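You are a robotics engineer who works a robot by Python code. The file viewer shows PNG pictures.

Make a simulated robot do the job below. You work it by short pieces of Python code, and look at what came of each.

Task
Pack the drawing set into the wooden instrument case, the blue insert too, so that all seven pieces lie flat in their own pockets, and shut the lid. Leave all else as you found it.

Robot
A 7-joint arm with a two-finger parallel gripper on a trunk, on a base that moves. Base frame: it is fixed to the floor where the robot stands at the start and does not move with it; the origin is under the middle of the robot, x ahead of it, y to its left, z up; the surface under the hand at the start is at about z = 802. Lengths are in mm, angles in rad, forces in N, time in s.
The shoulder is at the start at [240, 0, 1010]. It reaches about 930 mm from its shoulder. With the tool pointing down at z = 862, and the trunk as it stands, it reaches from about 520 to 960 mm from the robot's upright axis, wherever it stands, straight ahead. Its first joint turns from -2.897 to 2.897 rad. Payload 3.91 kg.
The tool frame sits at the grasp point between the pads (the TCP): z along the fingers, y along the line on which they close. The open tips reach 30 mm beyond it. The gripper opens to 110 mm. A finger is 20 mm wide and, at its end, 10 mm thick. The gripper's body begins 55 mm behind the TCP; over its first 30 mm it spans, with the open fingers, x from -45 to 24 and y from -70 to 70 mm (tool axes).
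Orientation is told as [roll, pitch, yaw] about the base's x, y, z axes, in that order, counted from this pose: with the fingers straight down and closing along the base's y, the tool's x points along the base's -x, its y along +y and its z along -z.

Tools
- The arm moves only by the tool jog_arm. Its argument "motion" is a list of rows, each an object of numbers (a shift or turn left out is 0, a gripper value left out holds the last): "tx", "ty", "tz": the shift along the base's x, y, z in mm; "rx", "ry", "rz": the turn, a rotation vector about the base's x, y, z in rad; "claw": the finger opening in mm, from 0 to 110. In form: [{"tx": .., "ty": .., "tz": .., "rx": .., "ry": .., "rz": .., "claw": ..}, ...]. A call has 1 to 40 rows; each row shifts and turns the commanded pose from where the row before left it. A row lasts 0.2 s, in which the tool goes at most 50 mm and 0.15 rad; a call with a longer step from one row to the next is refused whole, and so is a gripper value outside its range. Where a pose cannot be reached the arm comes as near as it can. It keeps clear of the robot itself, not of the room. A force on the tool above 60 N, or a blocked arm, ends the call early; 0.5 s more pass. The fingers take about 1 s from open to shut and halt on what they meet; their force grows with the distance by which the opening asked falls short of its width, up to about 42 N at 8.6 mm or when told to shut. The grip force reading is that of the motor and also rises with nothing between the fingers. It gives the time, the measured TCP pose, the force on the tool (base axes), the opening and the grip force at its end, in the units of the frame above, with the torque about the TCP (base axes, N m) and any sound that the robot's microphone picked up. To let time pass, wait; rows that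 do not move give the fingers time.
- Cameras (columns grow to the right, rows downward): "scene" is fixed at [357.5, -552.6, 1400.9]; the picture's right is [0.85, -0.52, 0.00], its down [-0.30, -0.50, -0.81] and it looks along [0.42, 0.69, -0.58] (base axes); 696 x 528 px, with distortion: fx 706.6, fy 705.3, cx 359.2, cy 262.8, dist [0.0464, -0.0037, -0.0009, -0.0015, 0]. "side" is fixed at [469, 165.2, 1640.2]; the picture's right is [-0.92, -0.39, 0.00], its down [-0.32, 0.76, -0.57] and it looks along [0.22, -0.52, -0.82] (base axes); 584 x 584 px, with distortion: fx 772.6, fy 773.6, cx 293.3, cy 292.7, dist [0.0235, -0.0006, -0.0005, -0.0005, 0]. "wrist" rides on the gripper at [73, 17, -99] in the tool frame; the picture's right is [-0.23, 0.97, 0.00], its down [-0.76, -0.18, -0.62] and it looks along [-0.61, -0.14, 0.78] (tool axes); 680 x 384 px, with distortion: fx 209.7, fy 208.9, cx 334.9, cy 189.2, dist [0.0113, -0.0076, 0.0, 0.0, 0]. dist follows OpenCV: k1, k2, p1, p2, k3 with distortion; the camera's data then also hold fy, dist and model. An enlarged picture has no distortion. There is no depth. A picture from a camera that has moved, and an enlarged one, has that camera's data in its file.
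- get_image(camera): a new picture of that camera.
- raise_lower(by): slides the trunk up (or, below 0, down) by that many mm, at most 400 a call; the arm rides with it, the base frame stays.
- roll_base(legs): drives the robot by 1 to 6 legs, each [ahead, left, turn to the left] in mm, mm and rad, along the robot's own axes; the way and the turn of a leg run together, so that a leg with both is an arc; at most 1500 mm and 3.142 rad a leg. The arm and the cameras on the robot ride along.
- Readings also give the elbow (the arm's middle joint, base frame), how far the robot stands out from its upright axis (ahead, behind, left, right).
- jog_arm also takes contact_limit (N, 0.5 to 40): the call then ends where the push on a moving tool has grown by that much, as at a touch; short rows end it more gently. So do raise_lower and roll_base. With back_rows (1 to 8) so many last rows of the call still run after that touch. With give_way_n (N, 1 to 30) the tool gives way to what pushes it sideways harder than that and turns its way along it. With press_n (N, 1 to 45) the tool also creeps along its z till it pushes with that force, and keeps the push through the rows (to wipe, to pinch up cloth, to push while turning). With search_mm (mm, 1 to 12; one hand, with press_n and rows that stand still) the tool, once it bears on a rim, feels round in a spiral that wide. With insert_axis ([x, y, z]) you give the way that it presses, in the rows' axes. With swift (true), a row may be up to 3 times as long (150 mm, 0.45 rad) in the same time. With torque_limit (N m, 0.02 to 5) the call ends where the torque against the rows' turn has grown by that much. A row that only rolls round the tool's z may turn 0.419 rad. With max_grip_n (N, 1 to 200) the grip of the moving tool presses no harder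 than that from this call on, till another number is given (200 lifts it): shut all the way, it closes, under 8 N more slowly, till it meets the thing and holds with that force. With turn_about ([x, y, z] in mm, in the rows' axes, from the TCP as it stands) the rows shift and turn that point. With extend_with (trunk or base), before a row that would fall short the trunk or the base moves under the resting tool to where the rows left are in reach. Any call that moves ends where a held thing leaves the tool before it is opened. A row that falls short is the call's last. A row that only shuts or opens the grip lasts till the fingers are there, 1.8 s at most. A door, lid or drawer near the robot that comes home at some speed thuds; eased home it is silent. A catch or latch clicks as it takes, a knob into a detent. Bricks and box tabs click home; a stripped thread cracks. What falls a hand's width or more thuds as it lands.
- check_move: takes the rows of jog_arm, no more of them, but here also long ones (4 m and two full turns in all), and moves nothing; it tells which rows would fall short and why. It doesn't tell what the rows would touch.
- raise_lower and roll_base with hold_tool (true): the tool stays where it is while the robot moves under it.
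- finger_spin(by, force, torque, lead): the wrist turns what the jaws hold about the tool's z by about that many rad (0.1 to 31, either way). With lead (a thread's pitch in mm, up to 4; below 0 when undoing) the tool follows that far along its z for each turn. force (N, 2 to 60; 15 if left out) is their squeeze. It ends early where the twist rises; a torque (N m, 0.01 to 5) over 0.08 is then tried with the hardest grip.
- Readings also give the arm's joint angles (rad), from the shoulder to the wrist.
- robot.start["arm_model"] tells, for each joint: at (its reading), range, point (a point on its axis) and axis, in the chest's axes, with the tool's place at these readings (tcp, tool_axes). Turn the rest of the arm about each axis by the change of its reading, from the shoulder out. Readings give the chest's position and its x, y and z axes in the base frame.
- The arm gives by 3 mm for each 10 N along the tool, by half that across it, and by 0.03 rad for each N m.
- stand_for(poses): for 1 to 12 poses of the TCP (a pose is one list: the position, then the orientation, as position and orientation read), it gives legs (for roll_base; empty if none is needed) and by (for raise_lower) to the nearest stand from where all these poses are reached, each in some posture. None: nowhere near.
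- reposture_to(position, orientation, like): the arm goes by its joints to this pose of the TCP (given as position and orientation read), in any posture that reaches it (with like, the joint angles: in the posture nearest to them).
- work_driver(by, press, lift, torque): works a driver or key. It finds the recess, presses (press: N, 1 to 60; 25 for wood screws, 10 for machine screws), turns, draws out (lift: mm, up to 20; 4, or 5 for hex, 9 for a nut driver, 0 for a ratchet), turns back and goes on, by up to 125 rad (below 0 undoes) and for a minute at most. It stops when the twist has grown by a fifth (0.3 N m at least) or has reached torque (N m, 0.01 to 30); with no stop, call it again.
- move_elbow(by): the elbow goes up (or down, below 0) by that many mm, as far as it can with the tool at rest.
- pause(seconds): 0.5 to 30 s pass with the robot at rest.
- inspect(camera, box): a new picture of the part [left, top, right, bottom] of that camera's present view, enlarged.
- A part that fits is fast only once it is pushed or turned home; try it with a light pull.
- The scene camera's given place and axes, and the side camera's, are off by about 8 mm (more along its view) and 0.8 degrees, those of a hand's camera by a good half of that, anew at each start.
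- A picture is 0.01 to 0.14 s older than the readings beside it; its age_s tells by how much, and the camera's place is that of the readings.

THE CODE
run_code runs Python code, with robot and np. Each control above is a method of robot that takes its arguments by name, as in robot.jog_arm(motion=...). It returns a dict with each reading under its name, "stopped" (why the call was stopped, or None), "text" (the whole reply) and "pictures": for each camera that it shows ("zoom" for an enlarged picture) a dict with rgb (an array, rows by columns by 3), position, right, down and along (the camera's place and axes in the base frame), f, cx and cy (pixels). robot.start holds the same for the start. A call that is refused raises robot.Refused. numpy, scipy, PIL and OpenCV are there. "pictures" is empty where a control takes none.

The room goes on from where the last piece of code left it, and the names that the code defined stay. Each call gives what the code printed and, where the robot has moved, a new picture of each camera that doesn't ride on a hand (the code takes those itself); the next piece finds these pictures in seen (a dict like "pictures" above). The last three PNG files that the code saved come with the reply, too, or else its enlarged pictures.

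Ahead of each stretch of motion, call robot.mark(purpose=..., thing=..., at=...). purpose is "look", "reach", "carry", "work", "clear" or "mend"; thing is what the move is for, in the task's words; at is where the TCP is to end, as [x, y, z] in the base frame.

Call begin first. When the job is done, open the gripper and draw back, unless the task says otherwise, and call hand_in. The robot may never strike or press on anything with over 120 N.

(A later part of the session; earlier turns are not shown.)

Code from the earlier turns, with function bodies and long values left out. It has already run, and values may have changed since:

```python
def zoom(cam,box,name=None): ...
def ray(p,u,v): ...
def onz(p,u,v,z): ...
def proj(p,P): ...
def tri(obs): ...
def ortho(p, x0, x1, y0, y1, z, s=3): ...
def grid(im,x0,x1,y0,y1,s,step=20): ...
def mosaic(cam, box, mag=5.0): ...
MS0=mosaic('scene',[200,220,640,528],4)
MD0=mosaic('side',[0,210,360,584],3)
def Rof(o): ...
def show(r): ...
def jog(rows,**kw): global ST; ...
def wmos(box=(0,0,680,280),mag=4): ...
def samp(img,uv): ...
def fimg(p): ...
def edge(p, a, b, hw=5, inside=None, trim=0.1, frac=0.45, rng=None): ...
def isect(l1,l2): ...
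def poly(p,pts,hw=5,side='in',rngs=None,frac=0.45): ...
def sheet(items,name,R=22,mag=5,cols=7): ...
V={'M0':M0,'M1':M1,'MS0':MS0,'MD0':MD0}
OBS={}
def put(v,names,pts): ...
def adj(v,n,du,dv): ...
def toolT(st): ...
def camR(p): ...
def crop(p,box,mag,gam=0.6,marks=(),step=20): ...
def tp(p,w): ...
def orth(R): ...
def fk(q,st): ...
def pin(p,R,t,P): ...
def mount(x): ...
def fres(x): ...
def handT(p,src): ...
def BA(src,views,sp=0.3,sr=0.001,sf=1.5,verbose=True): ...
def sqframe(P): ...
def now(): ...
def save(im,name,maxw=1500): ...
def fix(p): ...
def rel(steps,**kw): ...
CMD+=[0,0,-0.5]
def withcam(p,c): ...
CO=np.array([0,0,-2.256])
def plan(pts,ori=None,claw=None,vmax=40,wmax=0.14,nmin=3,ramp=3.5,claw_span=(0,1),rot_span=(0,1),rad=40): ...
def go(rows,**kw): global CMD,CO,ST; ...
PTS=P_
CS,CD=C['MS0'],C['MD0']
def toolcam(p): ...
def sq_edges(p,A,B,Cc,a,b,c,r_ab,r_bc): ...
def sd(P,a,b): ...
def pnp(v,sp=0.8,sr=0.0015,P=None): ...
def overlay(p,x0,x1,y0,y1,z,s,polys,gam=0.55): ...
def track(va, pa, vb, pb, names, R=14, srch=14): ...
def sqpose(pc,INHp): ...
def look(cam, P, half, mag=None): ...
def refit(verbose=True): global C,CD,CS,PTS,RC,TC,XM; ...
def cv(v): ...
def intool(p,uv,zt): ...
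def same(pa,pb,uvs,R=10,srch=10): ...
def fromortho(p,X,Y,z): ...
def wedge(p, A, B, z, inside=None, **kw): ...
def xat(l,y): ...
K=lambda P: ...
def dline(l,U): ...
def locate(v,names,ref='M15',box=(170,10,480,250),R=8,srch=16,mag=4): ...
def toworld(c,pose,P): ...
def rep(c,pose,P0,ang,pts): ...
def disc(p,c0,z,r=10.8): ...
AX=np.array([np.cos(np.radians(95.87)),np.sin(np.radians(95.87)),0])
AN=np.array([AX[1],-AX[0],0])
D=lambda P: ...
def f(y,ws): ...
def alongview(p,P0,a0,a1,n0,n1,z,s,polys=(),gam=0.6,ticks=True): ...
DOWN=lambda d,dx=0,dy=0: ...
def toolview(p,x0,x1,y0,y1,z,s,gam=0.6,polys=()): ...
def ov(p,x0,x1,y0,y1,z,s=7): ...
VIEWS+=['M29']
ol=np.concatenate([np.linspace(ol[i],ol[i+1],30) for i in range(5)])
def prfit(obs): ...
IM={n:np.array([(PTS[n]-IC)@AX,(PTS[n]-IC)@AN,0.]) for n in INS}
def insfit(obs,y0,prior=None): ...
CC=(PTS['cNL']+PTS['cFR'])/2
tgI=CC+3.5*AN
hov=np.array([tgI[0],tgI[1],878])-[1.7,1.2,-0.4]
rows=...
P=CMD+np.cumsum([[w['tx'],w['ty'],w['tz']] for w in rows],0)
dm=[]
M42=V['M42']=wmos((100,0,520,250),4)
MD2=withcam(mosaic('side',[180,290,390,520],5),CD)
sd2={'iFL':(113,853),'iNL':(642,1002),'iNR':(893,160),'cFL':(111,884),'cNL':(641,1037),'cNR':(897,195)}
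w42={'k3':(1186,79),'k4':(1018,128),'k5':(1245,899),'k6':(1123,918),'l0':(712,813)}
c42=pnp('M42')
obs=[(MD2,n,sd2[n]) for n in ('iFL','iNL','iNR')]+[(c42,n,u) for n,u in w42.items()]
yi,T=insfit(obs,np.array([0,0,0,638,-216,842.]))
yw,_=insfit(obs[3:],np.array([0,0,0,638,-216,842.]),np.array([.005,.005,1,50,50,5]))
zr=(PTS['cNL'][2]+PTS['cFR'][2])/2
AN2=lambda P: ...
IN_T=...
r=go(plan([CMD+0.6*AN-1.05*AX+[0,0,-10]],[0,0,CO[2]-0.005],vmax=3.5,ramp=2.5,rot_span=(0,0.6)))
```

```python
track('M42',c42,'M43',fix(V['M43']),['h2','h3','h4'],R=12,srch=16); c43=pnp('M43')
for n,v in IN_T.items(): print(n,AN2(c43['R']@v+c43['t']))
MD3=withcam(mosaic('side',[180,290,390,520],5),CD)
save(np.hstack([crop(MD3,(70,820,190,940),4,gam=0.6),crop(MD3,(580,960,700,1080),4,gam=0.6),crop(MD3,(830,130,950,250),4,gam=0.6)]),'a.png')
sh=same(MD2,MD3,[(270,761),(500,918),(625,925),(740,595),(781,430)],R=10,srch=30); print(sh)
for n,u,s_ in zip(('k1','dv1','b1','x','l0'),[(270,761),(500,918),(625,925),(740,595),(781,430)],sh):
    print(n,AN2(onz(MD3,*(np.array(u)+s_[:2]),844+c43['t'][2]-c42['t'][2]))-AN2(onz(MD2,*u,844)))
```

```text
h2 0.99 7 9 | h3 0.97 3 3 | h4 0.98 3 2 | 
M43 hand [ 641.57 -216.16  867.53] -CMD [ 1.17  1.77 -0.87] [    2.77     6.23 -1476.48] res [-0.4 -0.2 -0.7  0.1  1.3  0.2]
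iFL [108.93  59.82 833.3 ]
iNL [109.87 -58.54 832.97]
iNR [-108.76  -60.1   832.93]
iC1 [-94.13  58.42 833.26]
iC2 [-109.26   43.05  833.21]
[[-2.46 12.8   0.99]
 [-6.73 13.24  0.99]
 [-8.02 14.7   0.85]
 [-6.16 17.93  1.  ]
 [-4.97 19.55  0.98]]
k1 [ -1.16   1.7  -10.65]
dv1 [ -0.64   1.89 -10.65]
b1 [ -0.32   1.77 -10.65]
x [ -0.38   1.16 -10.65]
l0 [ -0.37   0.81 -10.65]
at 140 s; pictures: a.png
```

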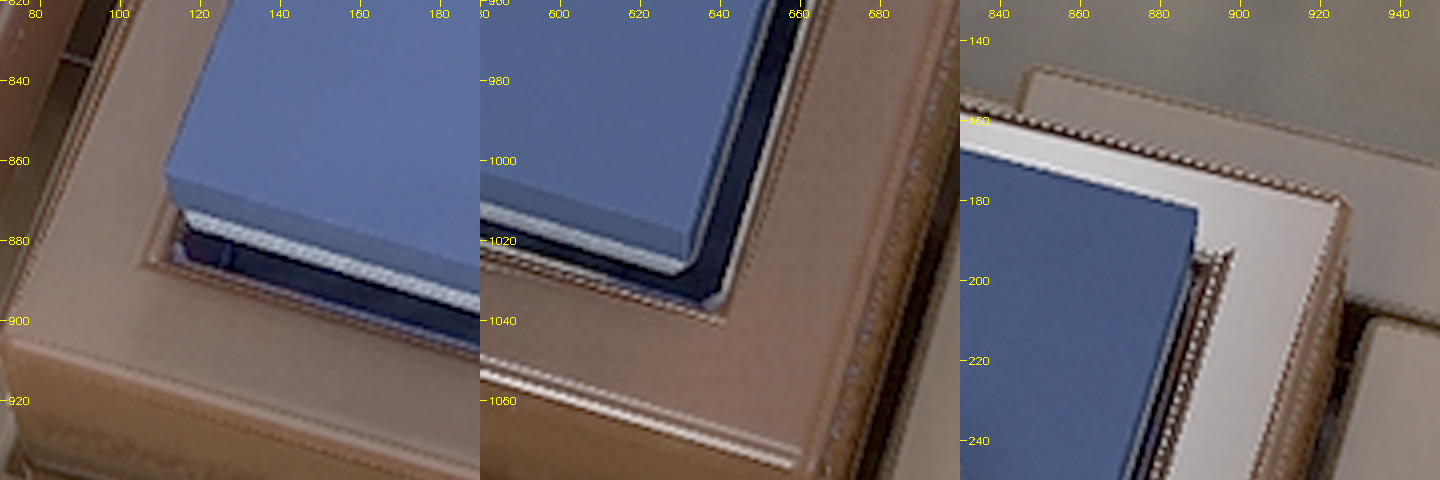

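```python
d=-0.65*AX-0.1*AN
rows=[dict(tx=d[0]*.6,ty=d[1]*.6,rz=0.0015,tz=-0.3),dict(tx=d[0]*.4,ty=d[1]*.4,rz=0.001,tz=-0.6)]+[dict(tz=-z_) for z_ in (0.8,1,1.2,1.5,1.8,1.8,1.8,1.5,1.2,0.9,0.7,0.5)]+[dict(tz=0),dict(tz=0)]
r=go(rows,contact_limit=4.5)
V['M44']=wmos((380,0,500,240),4); track('M42',c42,'M44',fix(V['M44']),['h2','h3','h4'],R=12,srch=20); c44=pnp('M44')
for n,v in IN_T.items(): print(n,AN2(c44['R']@v+c44['t']))
MD4=withcam(mosaic('side',[180,290,390,520],5),CD)
save(crop(MD4,(0,100,MD4['rgb'].shape[1],MD4['rgb'].shape[0]),1,gam=0.7,step=100),'a.png')
```

```text
{'stopped': "stopped in row 15: the force on the tool changed by as much as was asked; the commanded pose now lies on the row's line, as far along as the tool got", 'clock': 143.3, 'position': [641.3, -216.7, 854.9], 'orientation': [0.002, 0.008, -1.477], 'ft_force': [-0.1, 0.3, 0.7], 'ft_torque': [-0.02, 0.06, 0.02], 'opening': 5.0, 'gripper_force': 42.1, 'elbow': [302.1, -356.1, 1033.3], 'joint angles': [1.484, 1.635, -1.473, 1.96, -1.468, 1.634, -1.183]}
["joints allow a turn about the tool's z of: [4.189, -1.745]", "stopped in row 15: the force on the tool changed by as much as was asked; the commanded pose now lies on the row's line, as far along as the tool got"]
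rows 16 CMD [ 640.37 -218.58  852.8 ] [    0.       0.   -1471.81] | read-CMD [0.93 1.88 2.1 ] [ 2.    8.   -5.19] | cam-CMD [1.98 2.17 0.44] [ 0.74  7.58 -5.87]
h2 0.98 8 -2 | h3 0.96 2 -4 | h4 0.93 2 -4 | 
M44 hand [ 641.4  -216.56  854.14] -CMD [1.03 2.02 1.34] [    0.84     6.55 -1475.58] res [-0.7 -0.2 -0.3  0.3  1.7  0.2]
iFL [108.61  59.44 819.83]
iNL [109.44 -58.92 819.73]
iNR [-109.19  -60.28  819.62]
iC1 [-94.45  58.23 819.73]
iC2 [-109.6    42.87  819.71]
at 143 s; pictures: scene, side, a.png
```

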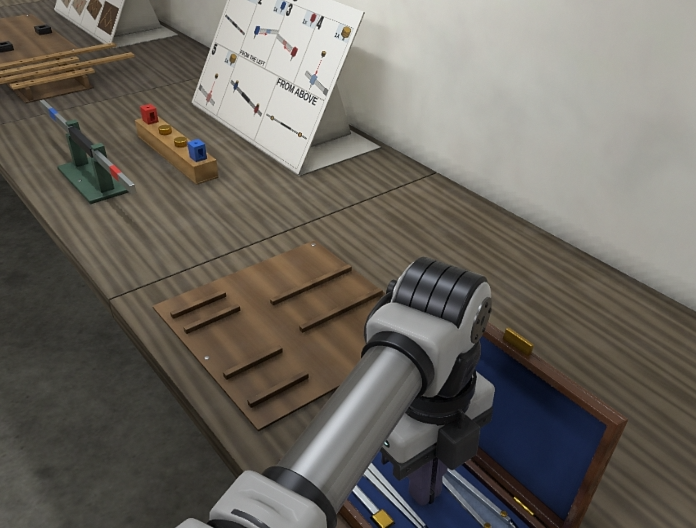

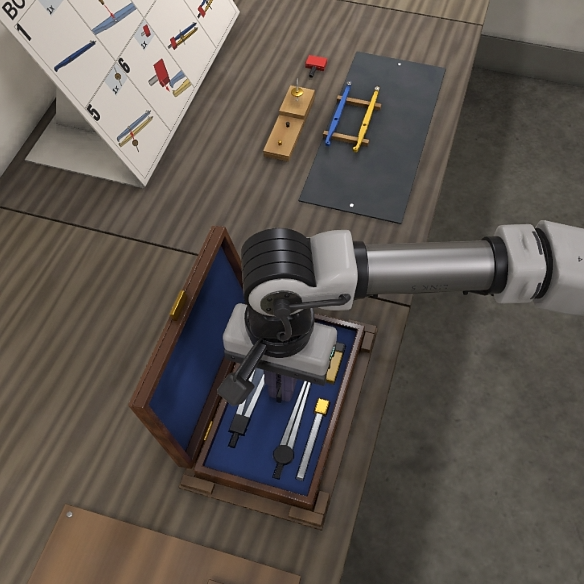

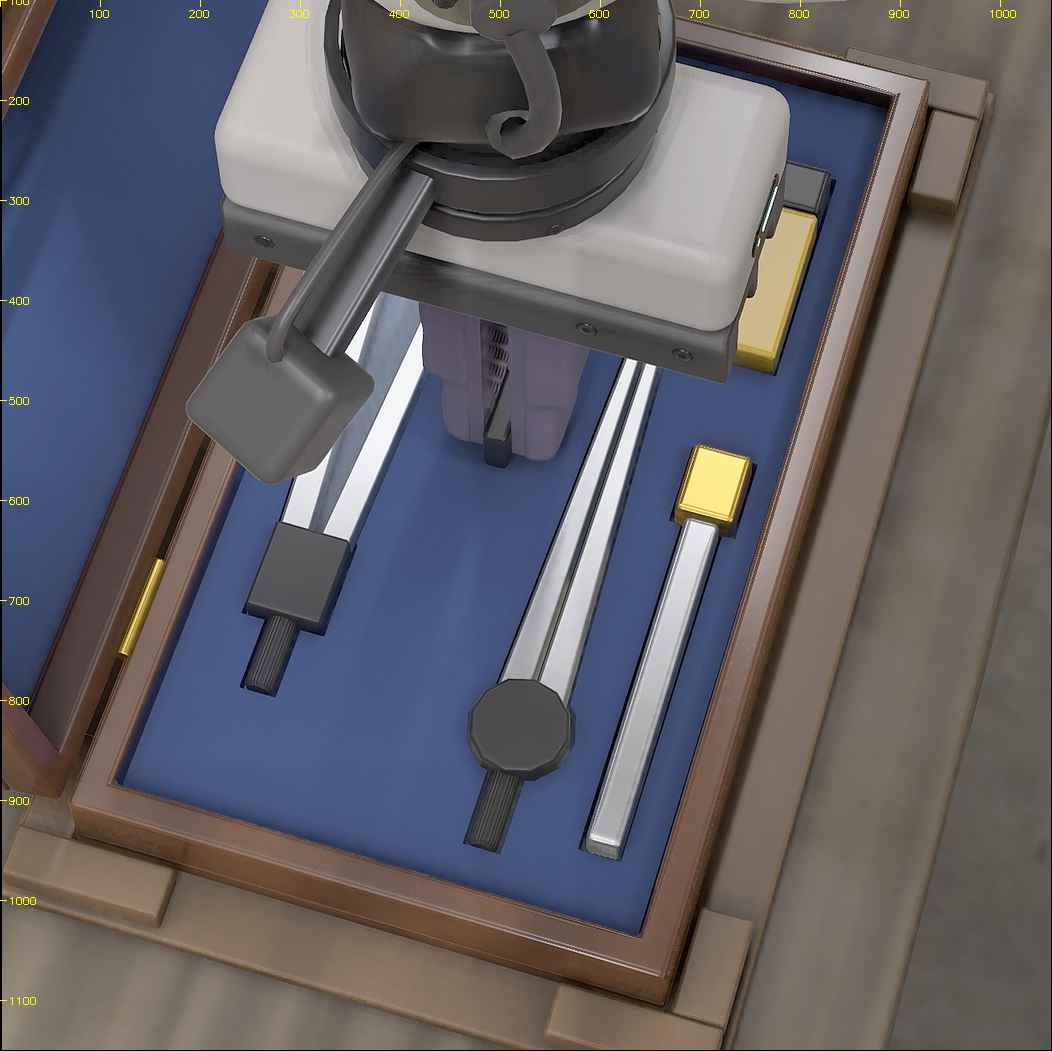

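```python
CMD[2]=854.6
ANG=np.radians(95.7); CX=np.array([np.cos(ANG),np.sin(ANG),0]); CN=np.array([CX[1],-CX[0],0]); C0=np.array([CC[0],CC[1],0])
Wp=lambda a,n,z: C0+a*CX+n*CN+[0,0,z]
Cc=lambda P: np.round([(P-C0)@CX,(P-C0)@CN,P[2]],1)
print({n:Cc(PTS[n]).tolist() for n in 'h2 h3 h4 lidL lidR lidLo lidRo latL latR'.split()})
robot.mark(purpose='clear',thing='blue insert',at=[641,-217,900])
r=go([dict(claw=14),dict(tz=0),dict(tz=1.5),dict(tz=4)])
hov=Wp(0.3,107,1012)-[1.5,1.2,-0.5]
rows=plan([[CMD[0],CMD[1],965],Wp(0,55,1026),hov+[0,0,12],hov],[0,0,np.radians(5.7)],claw=46,claw_span=(0.2,1),rot_span=(0.2,0.97),vmax=30,rad=35)
arc=[dict(tz=-25)]+[dict(tx=float(d[0]),ty=float(d[1]),tz=float(d[2])) for d in np.diff([Wp(0,-143.6*np.cos(t),143.6*np.sin(t)) for t in np.radians(np.linspace(108,2.6,12))],axis=0)]
print(len(rows),robot.check_move(motion=rows+arc)['text'])
P=CMD+np.cumsum([[w['tx'],w['ty'],w['tz']] for w in rows],0); print(np.array([Cc(q) for q in P])[:,1:].T)
```

```text
{'h2': [58.3, 67.7, 826.0], 'h3': [-57.7, 67.9, 826.0], 'h4': [-82.0, 68.0, 825.8], 'lidL': [116.8, 104.3, 955.5], 'lidR': [-117.1, 104.8, 956.2], 'lidLo': [118.9, 119.9, 952.1], 'lidRo': [-117.4, 120.6, 951.9], 'latL': [16.0, 112.1, 965.1], 'latR': [-15.8, 112.2, 965.1]}
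{'stopped': None, 'clock': 144.9, 'position': [640.0, -217.5, 861.2], 'orientation': [0.002, 0.008, -1.477], 'ft_force': [0.0, 0.7, -0.4], 'ft_torque': [-0.01, 0.01, -0.01], 'opening': 13.8, 'gripper_force': 0.1, 'elbow': [306.6, -355.2, 1036.1], 'joint angles': [1.484, 1.642, -1.461, 1.958, -1.456, 1.641, -1.183]}
["joints allow a turn about the tool's z of: [4.189, -1.745]"]
rows 4 CMD [ 640.37 -218.58  860.1 ] [    0.       0.   -1471.81] | read-CMD [-0.37  1.08  1.1 ] [ 2.    8.   -5.19] | cam-CMD [1.68 1.41 0.98] [-0.11  7.23 -3.53]
19 every row is in reach
[[   2.2    2.2    2.2    2.2    2.2    2.2    2.8    5.8   11.5   19.7   29.9   40.9   53.6   68.3   84.1   98.3  105.4  105.4  105.4]
 [ 861.4  867.   877.9  892.8  908.7  924.7  940.6  956.2  971.1  984.7  997.  1008.5 1018.  1024.  1025.1 1023.4 1017.9 1013.3 1012.5]]
at 145 s; pictures: scene, side
```

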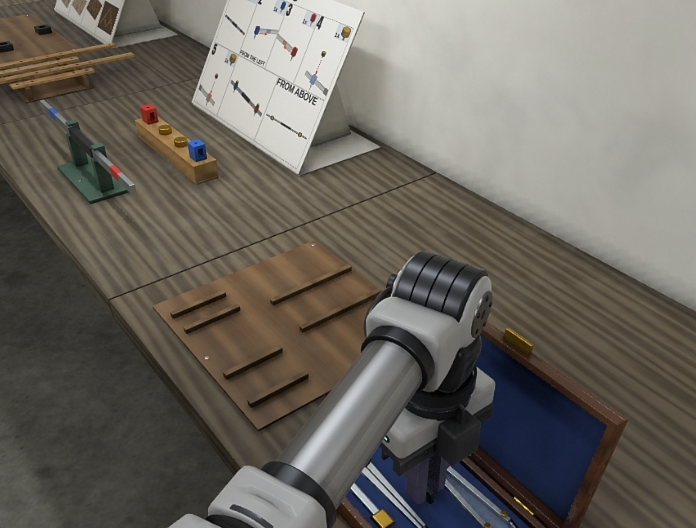

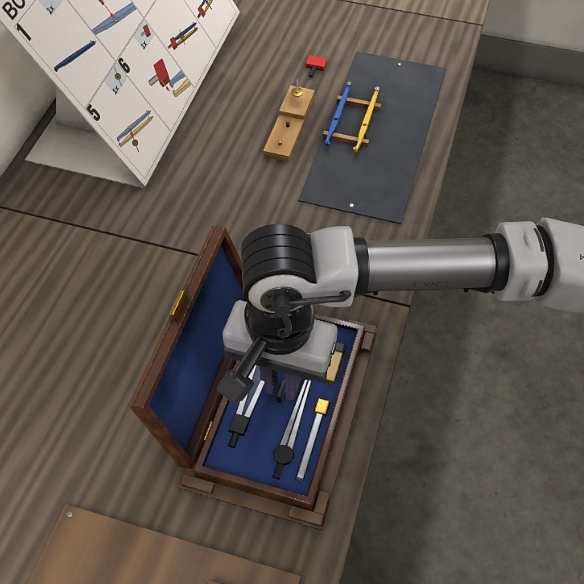

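```python
robot.mark(purpose='reach',thing='lid',at=[float(v) for v in Wp(0.3,107.5,987.5)])
r=go(rows)
M45=V['M45']=wmos((170,0,500,250),4)
save(crop(M45,(0,0,M45['rgb'].shape[1],M45['rgb'].shape[0]),1,gam=0.7,step=100),'a.png',1800)
MD5=withcam(mosaic('side',[180,290,390,520],5),CD)
save(crop(MD5,(0,0,MD5['rgb'].shape[1],MD5['rgb'].shape[0]),0.8,gam=0.7,step=100),'b.png')
```

```text
{'stopped': None, 'clock': 148.8, 'position': [744.3, -204.8, 1012.3], 'orientation': [-0.001, 0.004, 0.1], 'ft_force': [0.1, -0.9, 0.2], 'ft_torque': [-0.03, 0.02, 0.03], 'opening': 46.1, 'gripper_force': 0.1, 'elbow': [414.5, -300.9, 1107.0], 'joint angles': [1.145, 1.822, -1.297, 1.459, -1.34, 1.866, -2.857]}
["joints allow a turn about the tool's z of: [5.934, -0.175]"]
rows 19 CMD [ 742.86 -206.38 1012.5 ] [ 0.    0.   99.51] | read-CMD [ 1.44  1.58 -0.2 ] [-1.    4.    0.49] | cam-CMD [ 2.6   1.02 -1.12] [-1.25  4.72 -1.53]
at 149 s; pictures: scene, side, a.png, b.png
```

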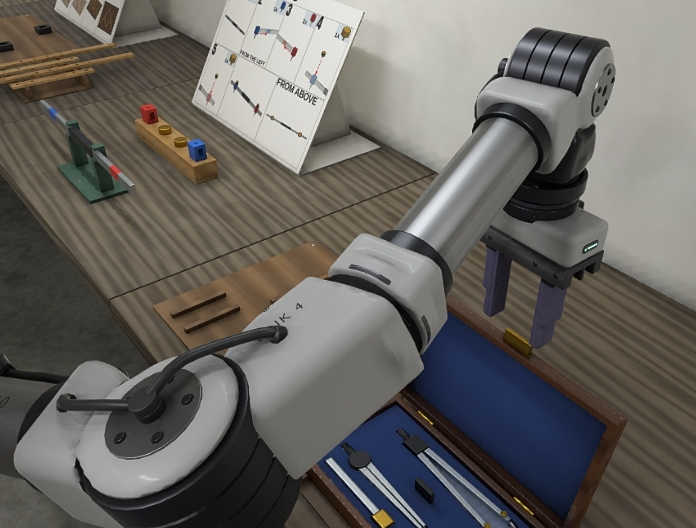

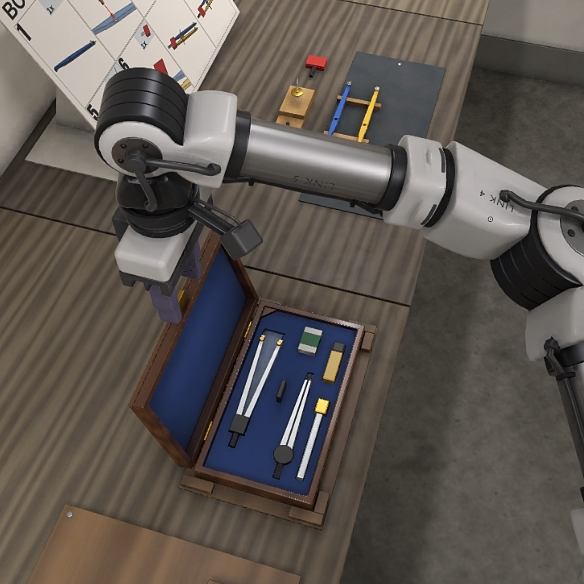

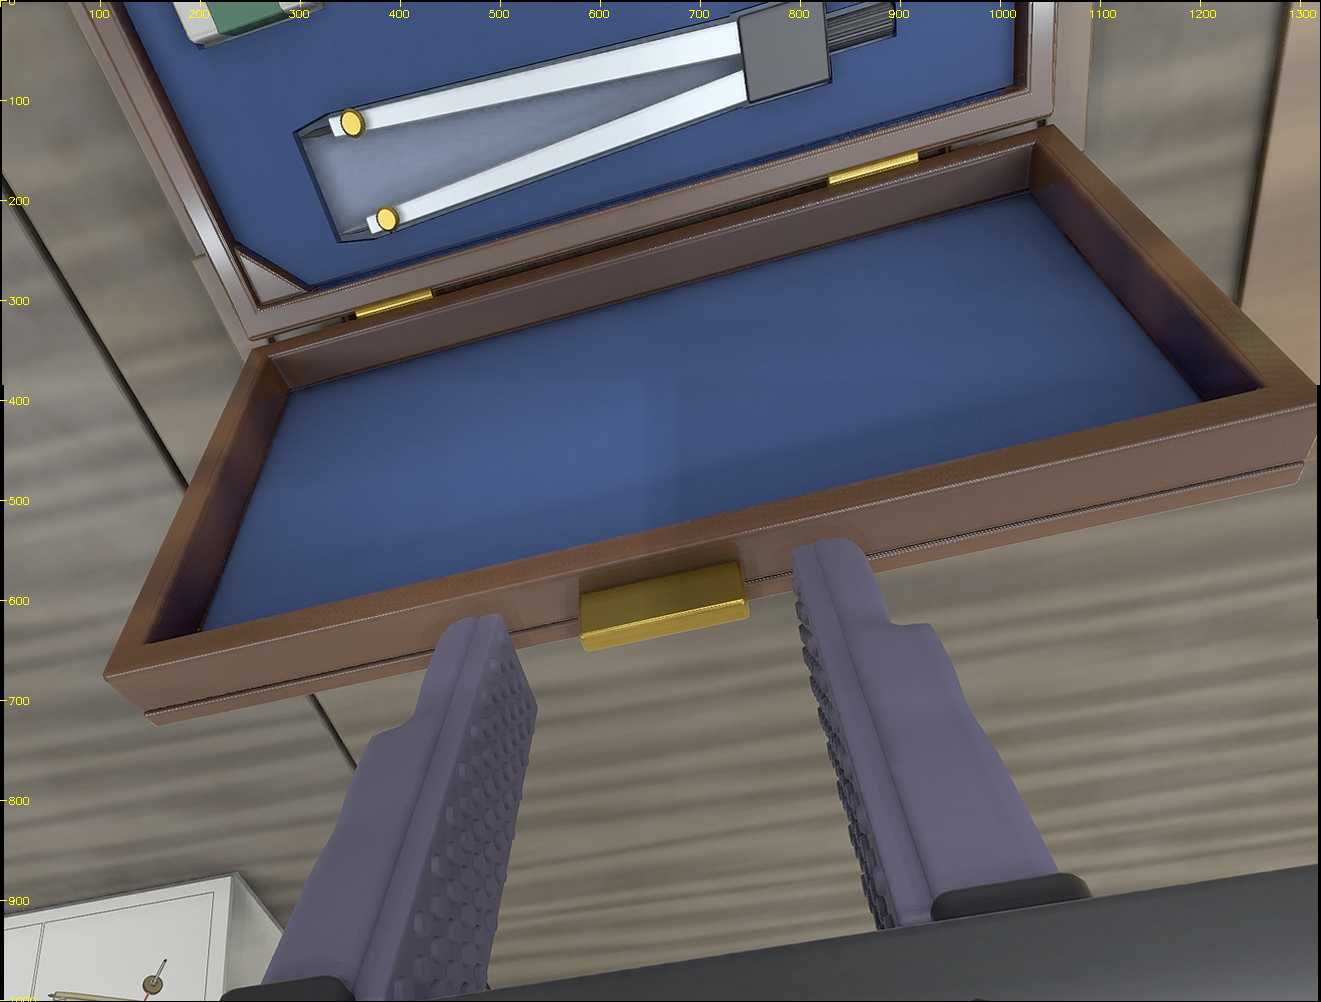

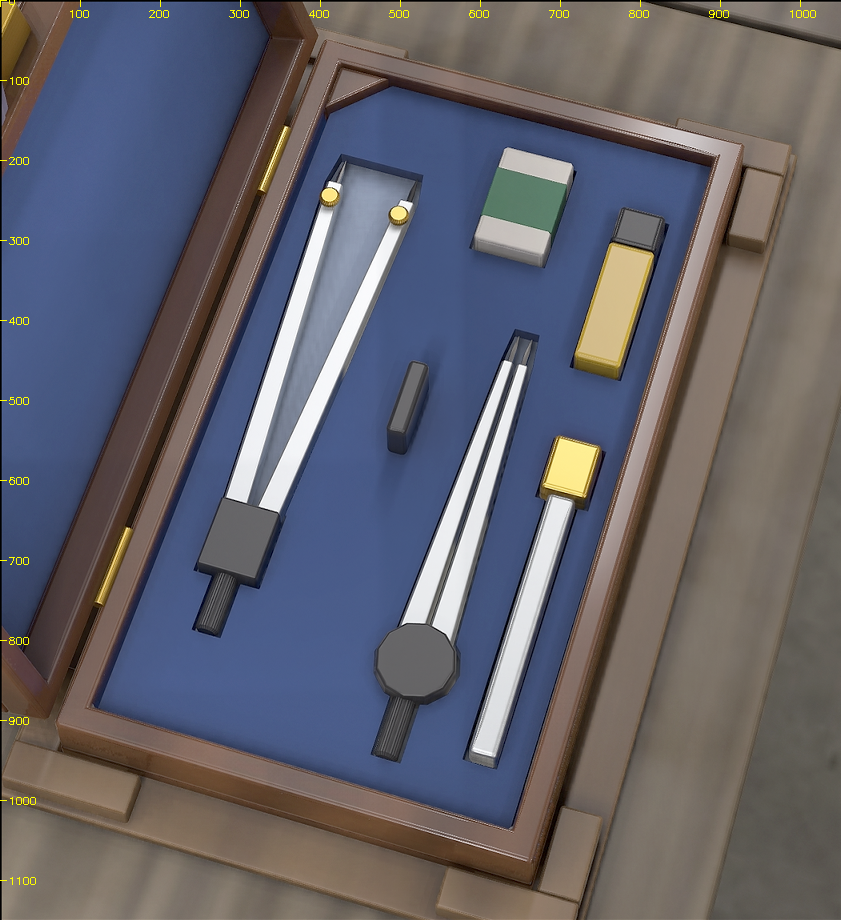

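```python
put('M45','cFR h2 h3 h4 lidR lidRo lidLo latR latL',[(256,307),(829,181),(432,293),(356,314),(102,677),(157,727),(1298,484),(581,638),(746,601)])
VIEWS+=['M45']; refit(False); c45=cv('M45'); print(c45['t'],Cc(c45['t']),c45['t']-CMD)
print({n:(proj(c45,PTS[n])[0]-OBS[('M45',n)]).round(1).tolist() for (v,n) in OBS if v=='M45'})
HN=np.mean([Cc(PTS[n])[1:] for n in ('h2','h3','h4')],0); print('hinge',HN)
lr=np.mean([Cc(PTS[n])[1:] for n in ('lidL','lidR')],0)-HN; TH0=np.arctan2(lr[1],-lr[0]); print(np.degrees(TH0),np.linalg.norm(lr))
uw=lambda P,t=TH0:np.round([(Cc(P)[1:]-HN)@[-np.cos(t),np.sin(t)],(Cc(P)[1:]-HN)@[np.sin(t),np.cos(t)],Cc(P)[0]],1)
print({n:uw(PTS[n]).tolist() for n in 'lidL lidR lidLo lidRo latL latR'.split()})
def onplane(p,u,P0,nrm):
    o,d=ray(p,*u); return o+d*((P0-o)@nrm)/(d@nrm)
uvec=-np.cos(TH0)*CN+[0,0,np.sin(TH0)]; wvec=np.sin(TH0)*CN+[0,0,np.cos(TH0)]
print('base',[uw(onplane(c45,u,PTS['latR'],wvec)) for u in ((580,595),(739,560))],'top back',[uw(onplane(c45,u,PTS['latR'],uvec)) for u in ((588,651),(749,615))])
MD5=withcam(MD5,CD); zc=look('scene',[640,-190,819],130)
yi,T=insfit([(MD5,'k5',(427,193)),(MD5,'k6',(528,219)),(MD5,'k2',(240,786)),(MD5,'k1',(275,796)),(MD5,'b1',(619,961)),(MD5,'b2',(581,950)),(MD5,'dv1',(499,951)),(MD5,'l0',(776,476)),(MD5,'e4',(587,311)),(MD5,'e1',(681,335)),(c45,'k5',(340,243)),(c45,'k6',(293,132)),(c45,'k2',(896,35)),(c45,'k3',(833,82)),(c45,'e3',(198,49))],np.array([0,0,0,638,-216,819.]))
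print({n:Cc(T(yi,IM[n])[0]).tolist() for n in ('iNL','iFL','iNR','iC1')})
```

```text
[ 744.35 -204.82 1011.53] [   0.7  107.  1011.5] [ 1.49  1.55 -0.97]
{'cFR': [1.3, 3.3], 'h2': [0.1, 0.2], 'h3': [-0.4, -0.6], 'h4': [-0.6, -0.2], 'lidR': [0.1, 1.5], 'lidRo': [-0.1, 0.0], 'lidLo': [0.6, 0.5], 'latR': [-0.2, -2.0], 'latL': [-0.2, -1.1]}
hinge [ 68.07 825.77]
105.95220085620986 134.9292829184567
{'lidL': [134.7, -0.1, 116.6], 'lidR': [135.2, 0.1, -117.6], 'lidLo': [135.5, 16.0, 118.4], 'lidRo': [135.4, 16.9, -117.9], 'latL': [145.8, 5.8, 16.0], 'latR': [145.7, 6.2, -15.8]}
base [array([134.4,   6.2, -15.8]), array([134.2,   6.3,  16. ])] top back [array([145.7,  10.6, -15.6]), array([145.7,   9.9,  16. ])]
rot [7.84 6.21 6.81] pos [ 637.42 -216.86  821.07] res [-0.2  0.5 -0.2  0.4  0.1  0.3  0.3  0.3  0.7 -0.2 -0.3 -0.6  0.5  0.4 -0.4  0.1 -0.5  0.1 -0.4  0.2 -1.2 -0.4 -0.6  0.1  0.7  0.5  0.1  0.4  0.
  0. ]
{'iNL': [108.8, -59.5, 822.2], 'iFL': [108.4, 58.9, 821.3], 'iNR': [-109.8, -60.0, 820.9], 'iC1': [-94.6, 58.4, 820.0]}
at 149 s; pictures: 646_zoom.png
```

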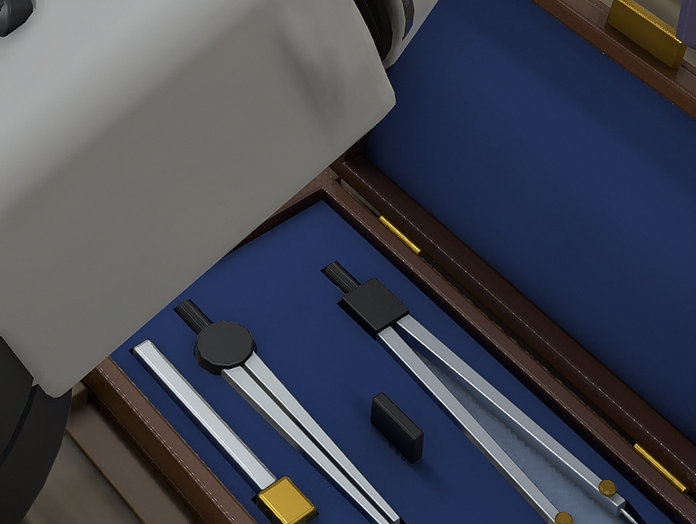

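```python
MS5=withcam(mosaic('scene',[300,385,520,528],6),CS); MD5=withcam(mosaic('side',[185,290,380,515],6),CD)
yi0=np.array([0,0,0.004,637.6,-216.7,819.5]); names=['k1','k4','k5','dv1','b1','k2','k6','e4','l0','e1']
items=[]
for n in ['k1','k4','dv1','b1','k5']: items.append(('S '+n,MS5,proj(MS5,T(yi0,IM[n]))[0]))
for n in ['k1','k2','k4','dv1','b1','k5','k6','e4','l0']: items.append(('D '+n,MD5,proj(MD5,T(yi0,IM[n]))[0]))
items+=[('S h2',MS5,proj(MS5,PTS['h2'])[0]),('S h3',MS5,proj(MS5,PTS['h3'])[0]),('D h2',MD5,proj(MD5,PTS['h2'])[0]),('D h3',MD5,proj(MD5,PTS['h3'])[0]),('D cNL',MD5,proj(MD5,PTS['cNL'])[0]),('D cFR',MD5,proj(MD5,PTS['cFR'])[0]),('S cFL',MS5,proj(MS5,onz(cv('MS0'),*OBS[('MS0','cFL')],zr))[0])]
sheet(items,'a.png',R=18,mag=6,cols=7)
```

```text
at 149 s; pictures: a.png
```

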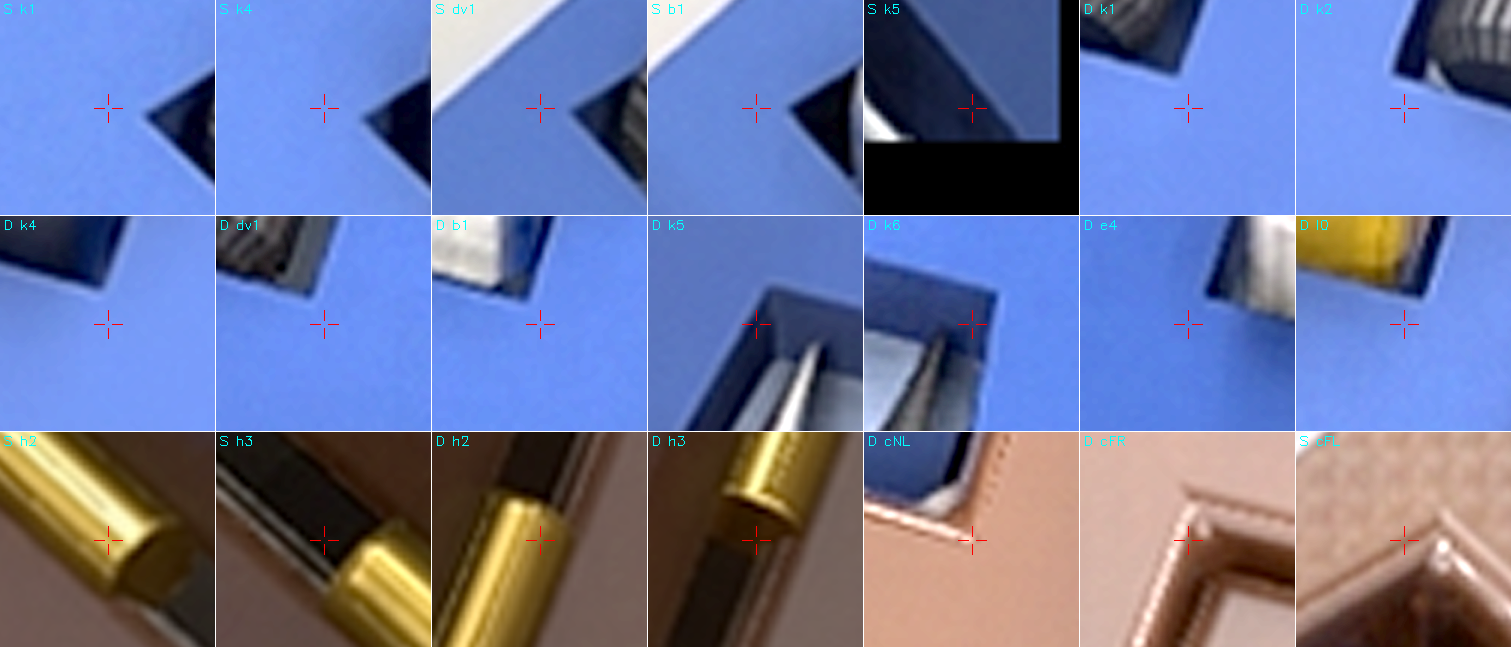

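```python
off={'S k1':(6.3,1.3),'S k4':(6.3,1.7),'S dv1':(5,.3),'S b1':(5.3,-.2),'D k1':(-1.5,-5.3),'D k4':(-.8,-5.8),'D dv1':(-2,-4.3),'D b1':(-2,-3.8),'S h2':(7,3),'S h3':(6,3),'D h2':(-1.5,-5),'D h3':(0,-3.5)}
U={l:(p_,*(np.array(q)+off[l])) for l,p_,q in items if l in off}
for n in ('k1','k4','dv1','b1','h2','h3'): print(n,tri([U['S '+n],U['D '+n]]))
print(PTS['h2'],PTS['h3'])
print('case since start (side px/5)',same(MD2,MD5,[(641,1037),(897,195),(111,884),(716,1012),(950,312)],R=12))
print('scene',same(MS0,MS5,[(777,717),(922,810),(1243,1097)],R=12))
print('side since start',same(MD0,MD5,[(924,863),(792,290),(989,851)],R=12))
save(np.zeros((8,8,3),np.uint8),'a.png')
```

```text
k1 (array([ 664. , -134.5,  819.5]), [0.0, 0.0])
k4 (array([ 660. , -152. ,  819.6]), [0.0, 0.0])
dv1 (array([ 603.3, -120.2,  819.6]), [0.0, 0.0])
b1 (array([ 578.3, -128.7,  819.6]), [0.1, 0.1])
h2 (array([ 700.6, -152.4,  825.5]), [0.0, 0.0])
h3 (array([ 711.9, -267.9,  825.7]), [0.1, 0.1])
[ 699.74 -151.45  825.9 ] [ 711.47 -267.08  825.81]
case since start (side px/5) [[ 0.87 -1.02  0.8 ]
 [ 1.97  0.17  0.96]
 [ 0.66 -2.22  0.96]
 [-0.38  0.22  0.98]
 [ 0.6  -0.29  0.97]]
scene [[6.51 1.38 0.99]
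 [6.55 1.96 0.98]
 [5.91 3.   0.98]]
side since start [[-2.04 -3.98  0.92]
 [ 1.01 -3.6   0.98]
 [ 0.46  0.17  0.96]]
at 149 s; pictures: a.png
```

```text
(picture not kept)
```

```python
HN=np.array([68.07,825.7]); PU,PW=142.5,8.0
def tcp_at(t): return Wp(0.1,HN[0]-PU*np.cos(t)+PW*np.sin(t)-5.5,HN[1]+PU*np.sin(t)+PW*np.cos(t)-3.8+30)
OFFL=np.array([1.3,1.5,-0.6])
g0=tcp_at(TH0); print(Cc(g0))
r=go(plan([g0-OFFL+[0,0,10],g0-OFFL+[0,0,0.3]],vmax=6,ramp=2,rad=5)+[dict(tz=0)],contact_limit=3)
assert r['stopped'] is None
r=go([dict(claw=0),dict(tz=0),dict(tz=0)],max_grip_n=15)
M46=V['M46']=wmos((260,110,420,210),5); save(crop(M46,(0,0,M46['rgb'].shape[1],M46['rgb'].shape[0]),1,gam=0.7,step=100),'a.png')
save(look('scene',Wp(0,112,960),35),'b.png')
```

```text
[  0.1 109.4 986.7]
{'stopped': None, 'clock': 150.6, 'position': [744.9, -206.0, 987.7], 'orientation': [0.001, 0.004, 0.098], 'ft_force': [-1.2, 0.4, 0.4], 'ft_torque': [0.04, 0.05, 0.02], 'opening': 46.1, 'gripper_force': 0.1, 'elbow': [414.6, -309.2, 1091.9], 'joint angles': [1.154, 1.789, -1.323, 1.491, -1.367, 1.833, -2.848]}
["joints allow a turn about the tool's z of: [5.934, -0.175]"]
rows 8 CMD [ 745.49 -206.63  987.61] [ 0.    0.   99.51] | read-CMD [-0.59  0.63  0.09] [ 1.    4.   -1.51] | cam-CMD [1.29 0.4  0.49] [-0.84  4.31 -3.23]
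{'stopped': None, 'clock': 152.6, 'position': [744.9, -205.8, 987.7], 'orientation': [0.001, 0.004, 0.098], 'ft_force': [-0.7, 0.7, -0.5], 'ft_torque': [-0.02, 0.01, -0.02], 'opening': 31.8, 'gripper_force': 12.7, 'elbow': [414.6, -309.2, 1091.9], 'joint angles': [1.154, 1.789, -1.323, 1.491, -1.365, 1.833, -2.847]}
['mean force: [-0.01, 0.17, 0.54]', "joints allow a turn about the tool's z of: [5.934, -0.175]"]
rows 3 CMD [ 745.49 -206.63  987.61] [ 0.    0.   99.51] | read-CMD [-0.59  0.83  0.09] [ 1.    4.   -1.51] | cam-CMD [1.25 0.63 0.46] [-0.64  4.67 -3.  ]
at 153 s; pictures: scene, side, a.png, b.png
```

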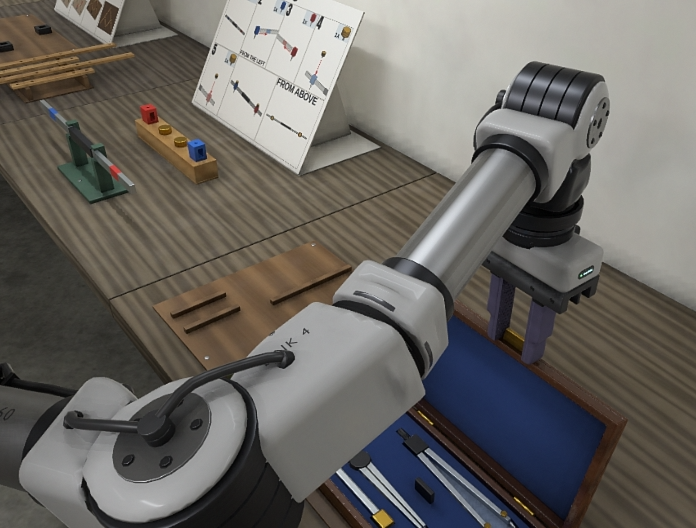

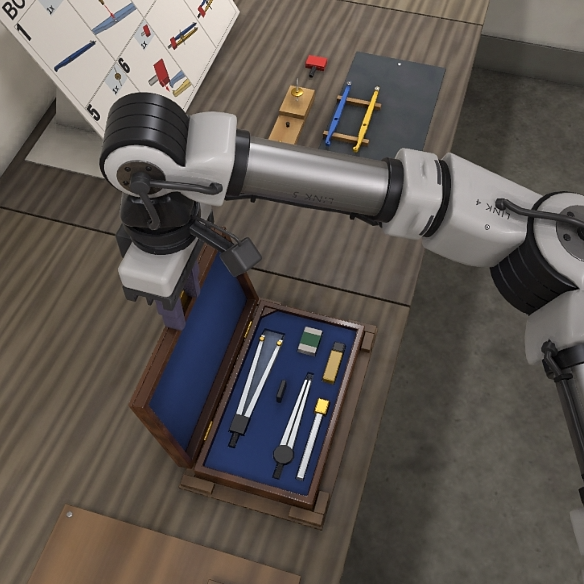

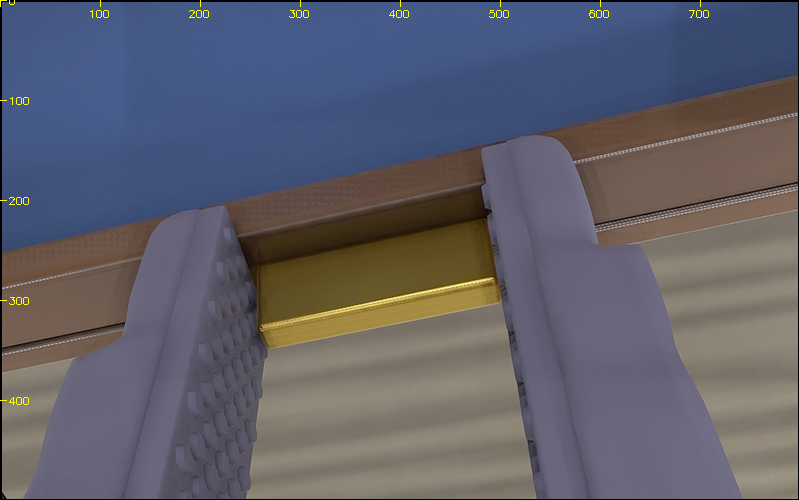

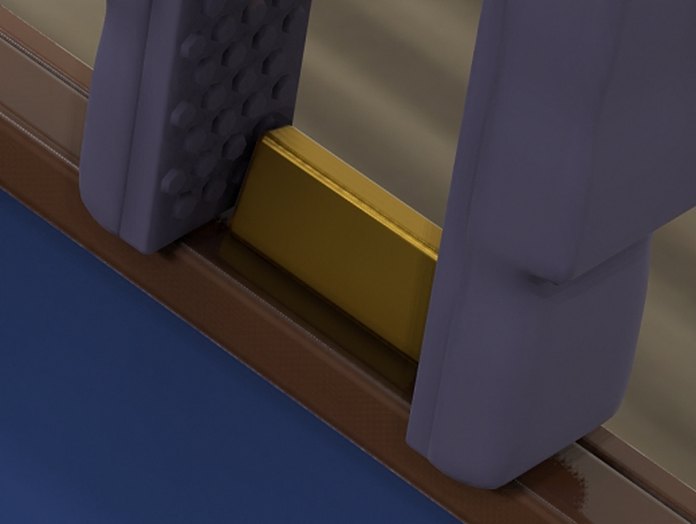

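```python
def arc_rows(t0,t1,w):
    w=np.array(w,float); ts=t0+(t1-t0)*np.r_[0,np.cumsum(w)/w.sum()]
    return [dict(tx=float(d[0]),ty=float(d[1]),tz=float(d[2])) for d in np.diff([tcp_at(t) for t in ts],axis=0)]
robot.mark(purpose='work',thing='lid',at=[float(v) for v in tcp_at(0)])
T1=np.radians(48)
r=go(arc_rows(TH0,T1,[.15,.4,.7,.9,1,1,1,1,1,1,1,1,.9,.7,.4,.15]))
M47=V['M47']=wmos((260,110,420,210),5); save(crop(M47,(0,0,M47['rgb'].shape[1],M47['rgb'].shape[0]),1,gam=0.7,step=100),'a.png')
save(look('side',tcp_at(T1)+[5,0,-26],35),'b.png')
```

```text
{'stopped': None, 'clock': 156.1, 'position': [610.7, -219.4, 964.5], 'orientation': [0.003, 0.006, 0.099], 'ft_force': [-1.0, 1.2, 1.2], 'ft_torque': [0.05, -0.04, -0.02], 'opening': 31.9, 'gripper_force': 13.3, 'elbow': [280.4, -349.0, 1090.4], 'joint angles': [1.546, 1.782, -1.276, 1.953, -1.255, 1.761, -2.77]}
["joints allow a turn about the tool's z of: [1.396, -0.175]"]
rows 16 CMD [ 609.9  -220.17  964.05] [ 0.    0.   99.51] | read-CMD [0.8  0.77 0.45] [ 3.    6.   -0.51] | cam-CMD [ 0.4  -0.2  -1.33] [ 3.55  5.84 -1.19]
at 156 s; pictures: scene, side, a.png, b.png
```

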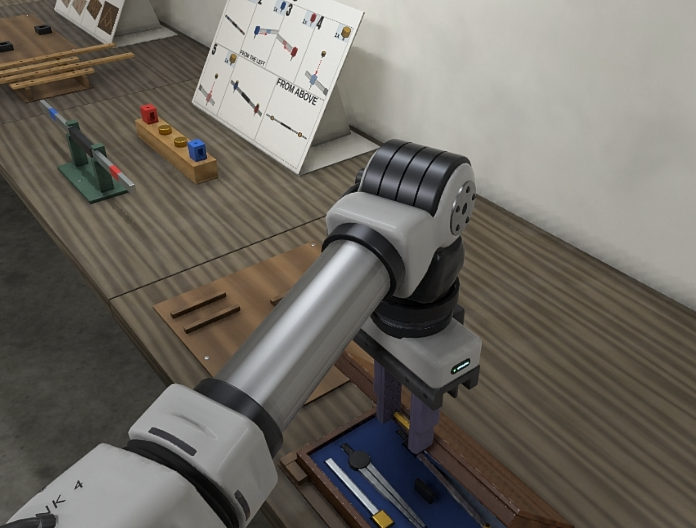

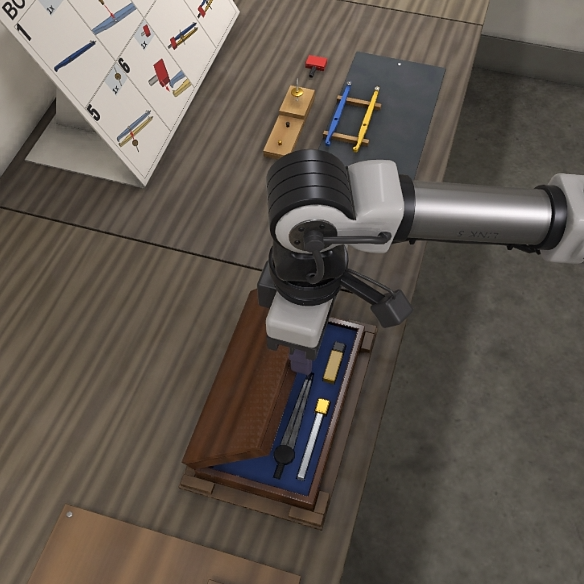

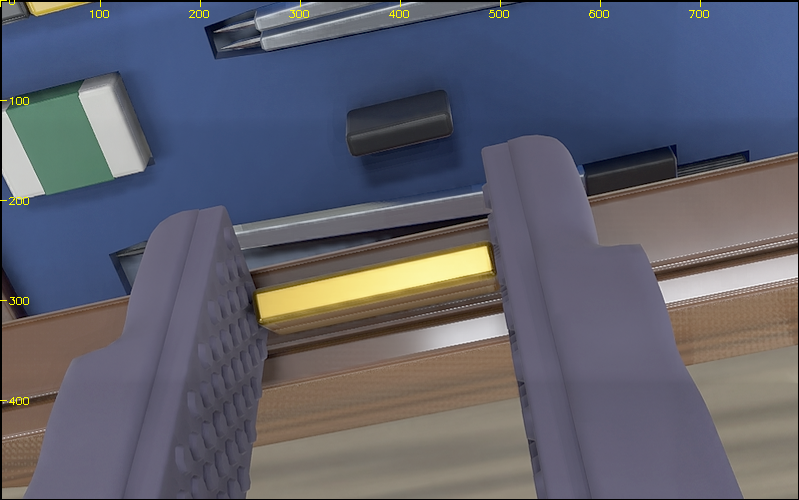

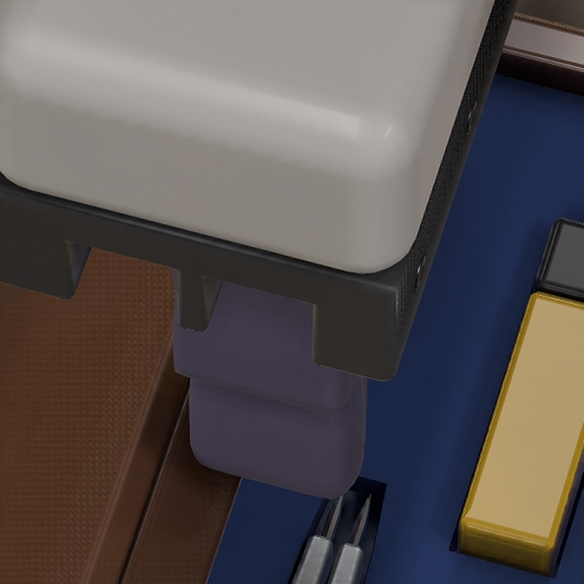

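```python
print(proj(toolcam(M47),[[-3.16,-16,23.6],[-3.16,16,23.6]]))
pr=proj(toolcam(M47),[-3.16,0,23.6])[0]; assert np.linalg.norm(pr-[375,282])<16
T2=np.radians(4.5)
r=go(arc_rows(T1,T2,[.15,.4,.7,.9,1,1,1,1,1,.85,.65,.45,.3,.15]))
assert r['stopped'] is None and r['opening']>30
r=go(arc_rows(T2,np.radians(-1.2),[1,1.5,1.6,1.6,1.5,1.3,1.1,1,.9,.8,.7,.6,.6]),contact_limit=4)
M48=V['M48']=wmos((170,60,500,230),4); save(crop(M48,(0,0,M48['rgb'].shape[1],M48['rgb'].shape[0]),1,gam=0.7,step=100),'a.png')
```

```text
[[255.43 311.34]
 [496.67 262.14]]
{'stopped': None, 'clock': 159.1, 'position': [557.7, -224.0, 873.8], 'orientation': [-0.002, 0.007, 0.098], 'ft_force': [-2.1, -0.1, 0.0], 'ft_torque': [-0.03, 0.0, 0.0], 'opening': 31.8, 'gripper_force': 13.1, 'elbow': [226.3, -361.5, 1041.6], 'joint angles': [1.703, 1.649, -1.408, 2.173, -1.41, 1.667, -2.758]}
["joints allow a turn about the tool's z of: [3.316, -0.175]"]
rows 14 CMD [ 558.13 -225.33  871.96] [ 0.    0.   99.51] | read-CMD [-0.43  1.33  1.84] [-2.    7.   -1.51] | cam-CMD [ 1.98 -0.26 -0.29] [-0.16  6.03 -2.04]
{'stopped': "stopped in row 13: the force on the tool changed by as much as was asked; the commanded pose now lies on the row's line, as far along as the tool got", 'clock': 162.2, 'position': [556.7, -224.5, 860.1], 'orientation': [0.001, 0.008, 0.1], 'ft_force': [0.0, 0.0, 0.1], 'ft_torque': [0.04, -0.04, 0.08], 'opening': 31.8, 'gripper_force': 13.2, 'elbow': [223.2, -360.1, 1035.5], 'joint angles': [1.71, 1.635, -1.433, 2.183, -1.435, 1.653, -2.758]}
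["joints allow a turn about the tool's z of: [4.014, -0.175]", "stopped in row 13: the force on the tool changed by as much as was asked; the commanded pose now lies on the row's line, as far along as the tool got"]
rows 13 CMD [ 556.94 -225.45  857.81] [ 0.    0.   99.51] | read-CMD [-0.24  0.95  2.29] [1.   8.   0.49] | cam-CMD [1.61 0.2  2.78] [ 1.5   6.62 -0.85]
at 162 s; pictures: scene, side, a.png
```

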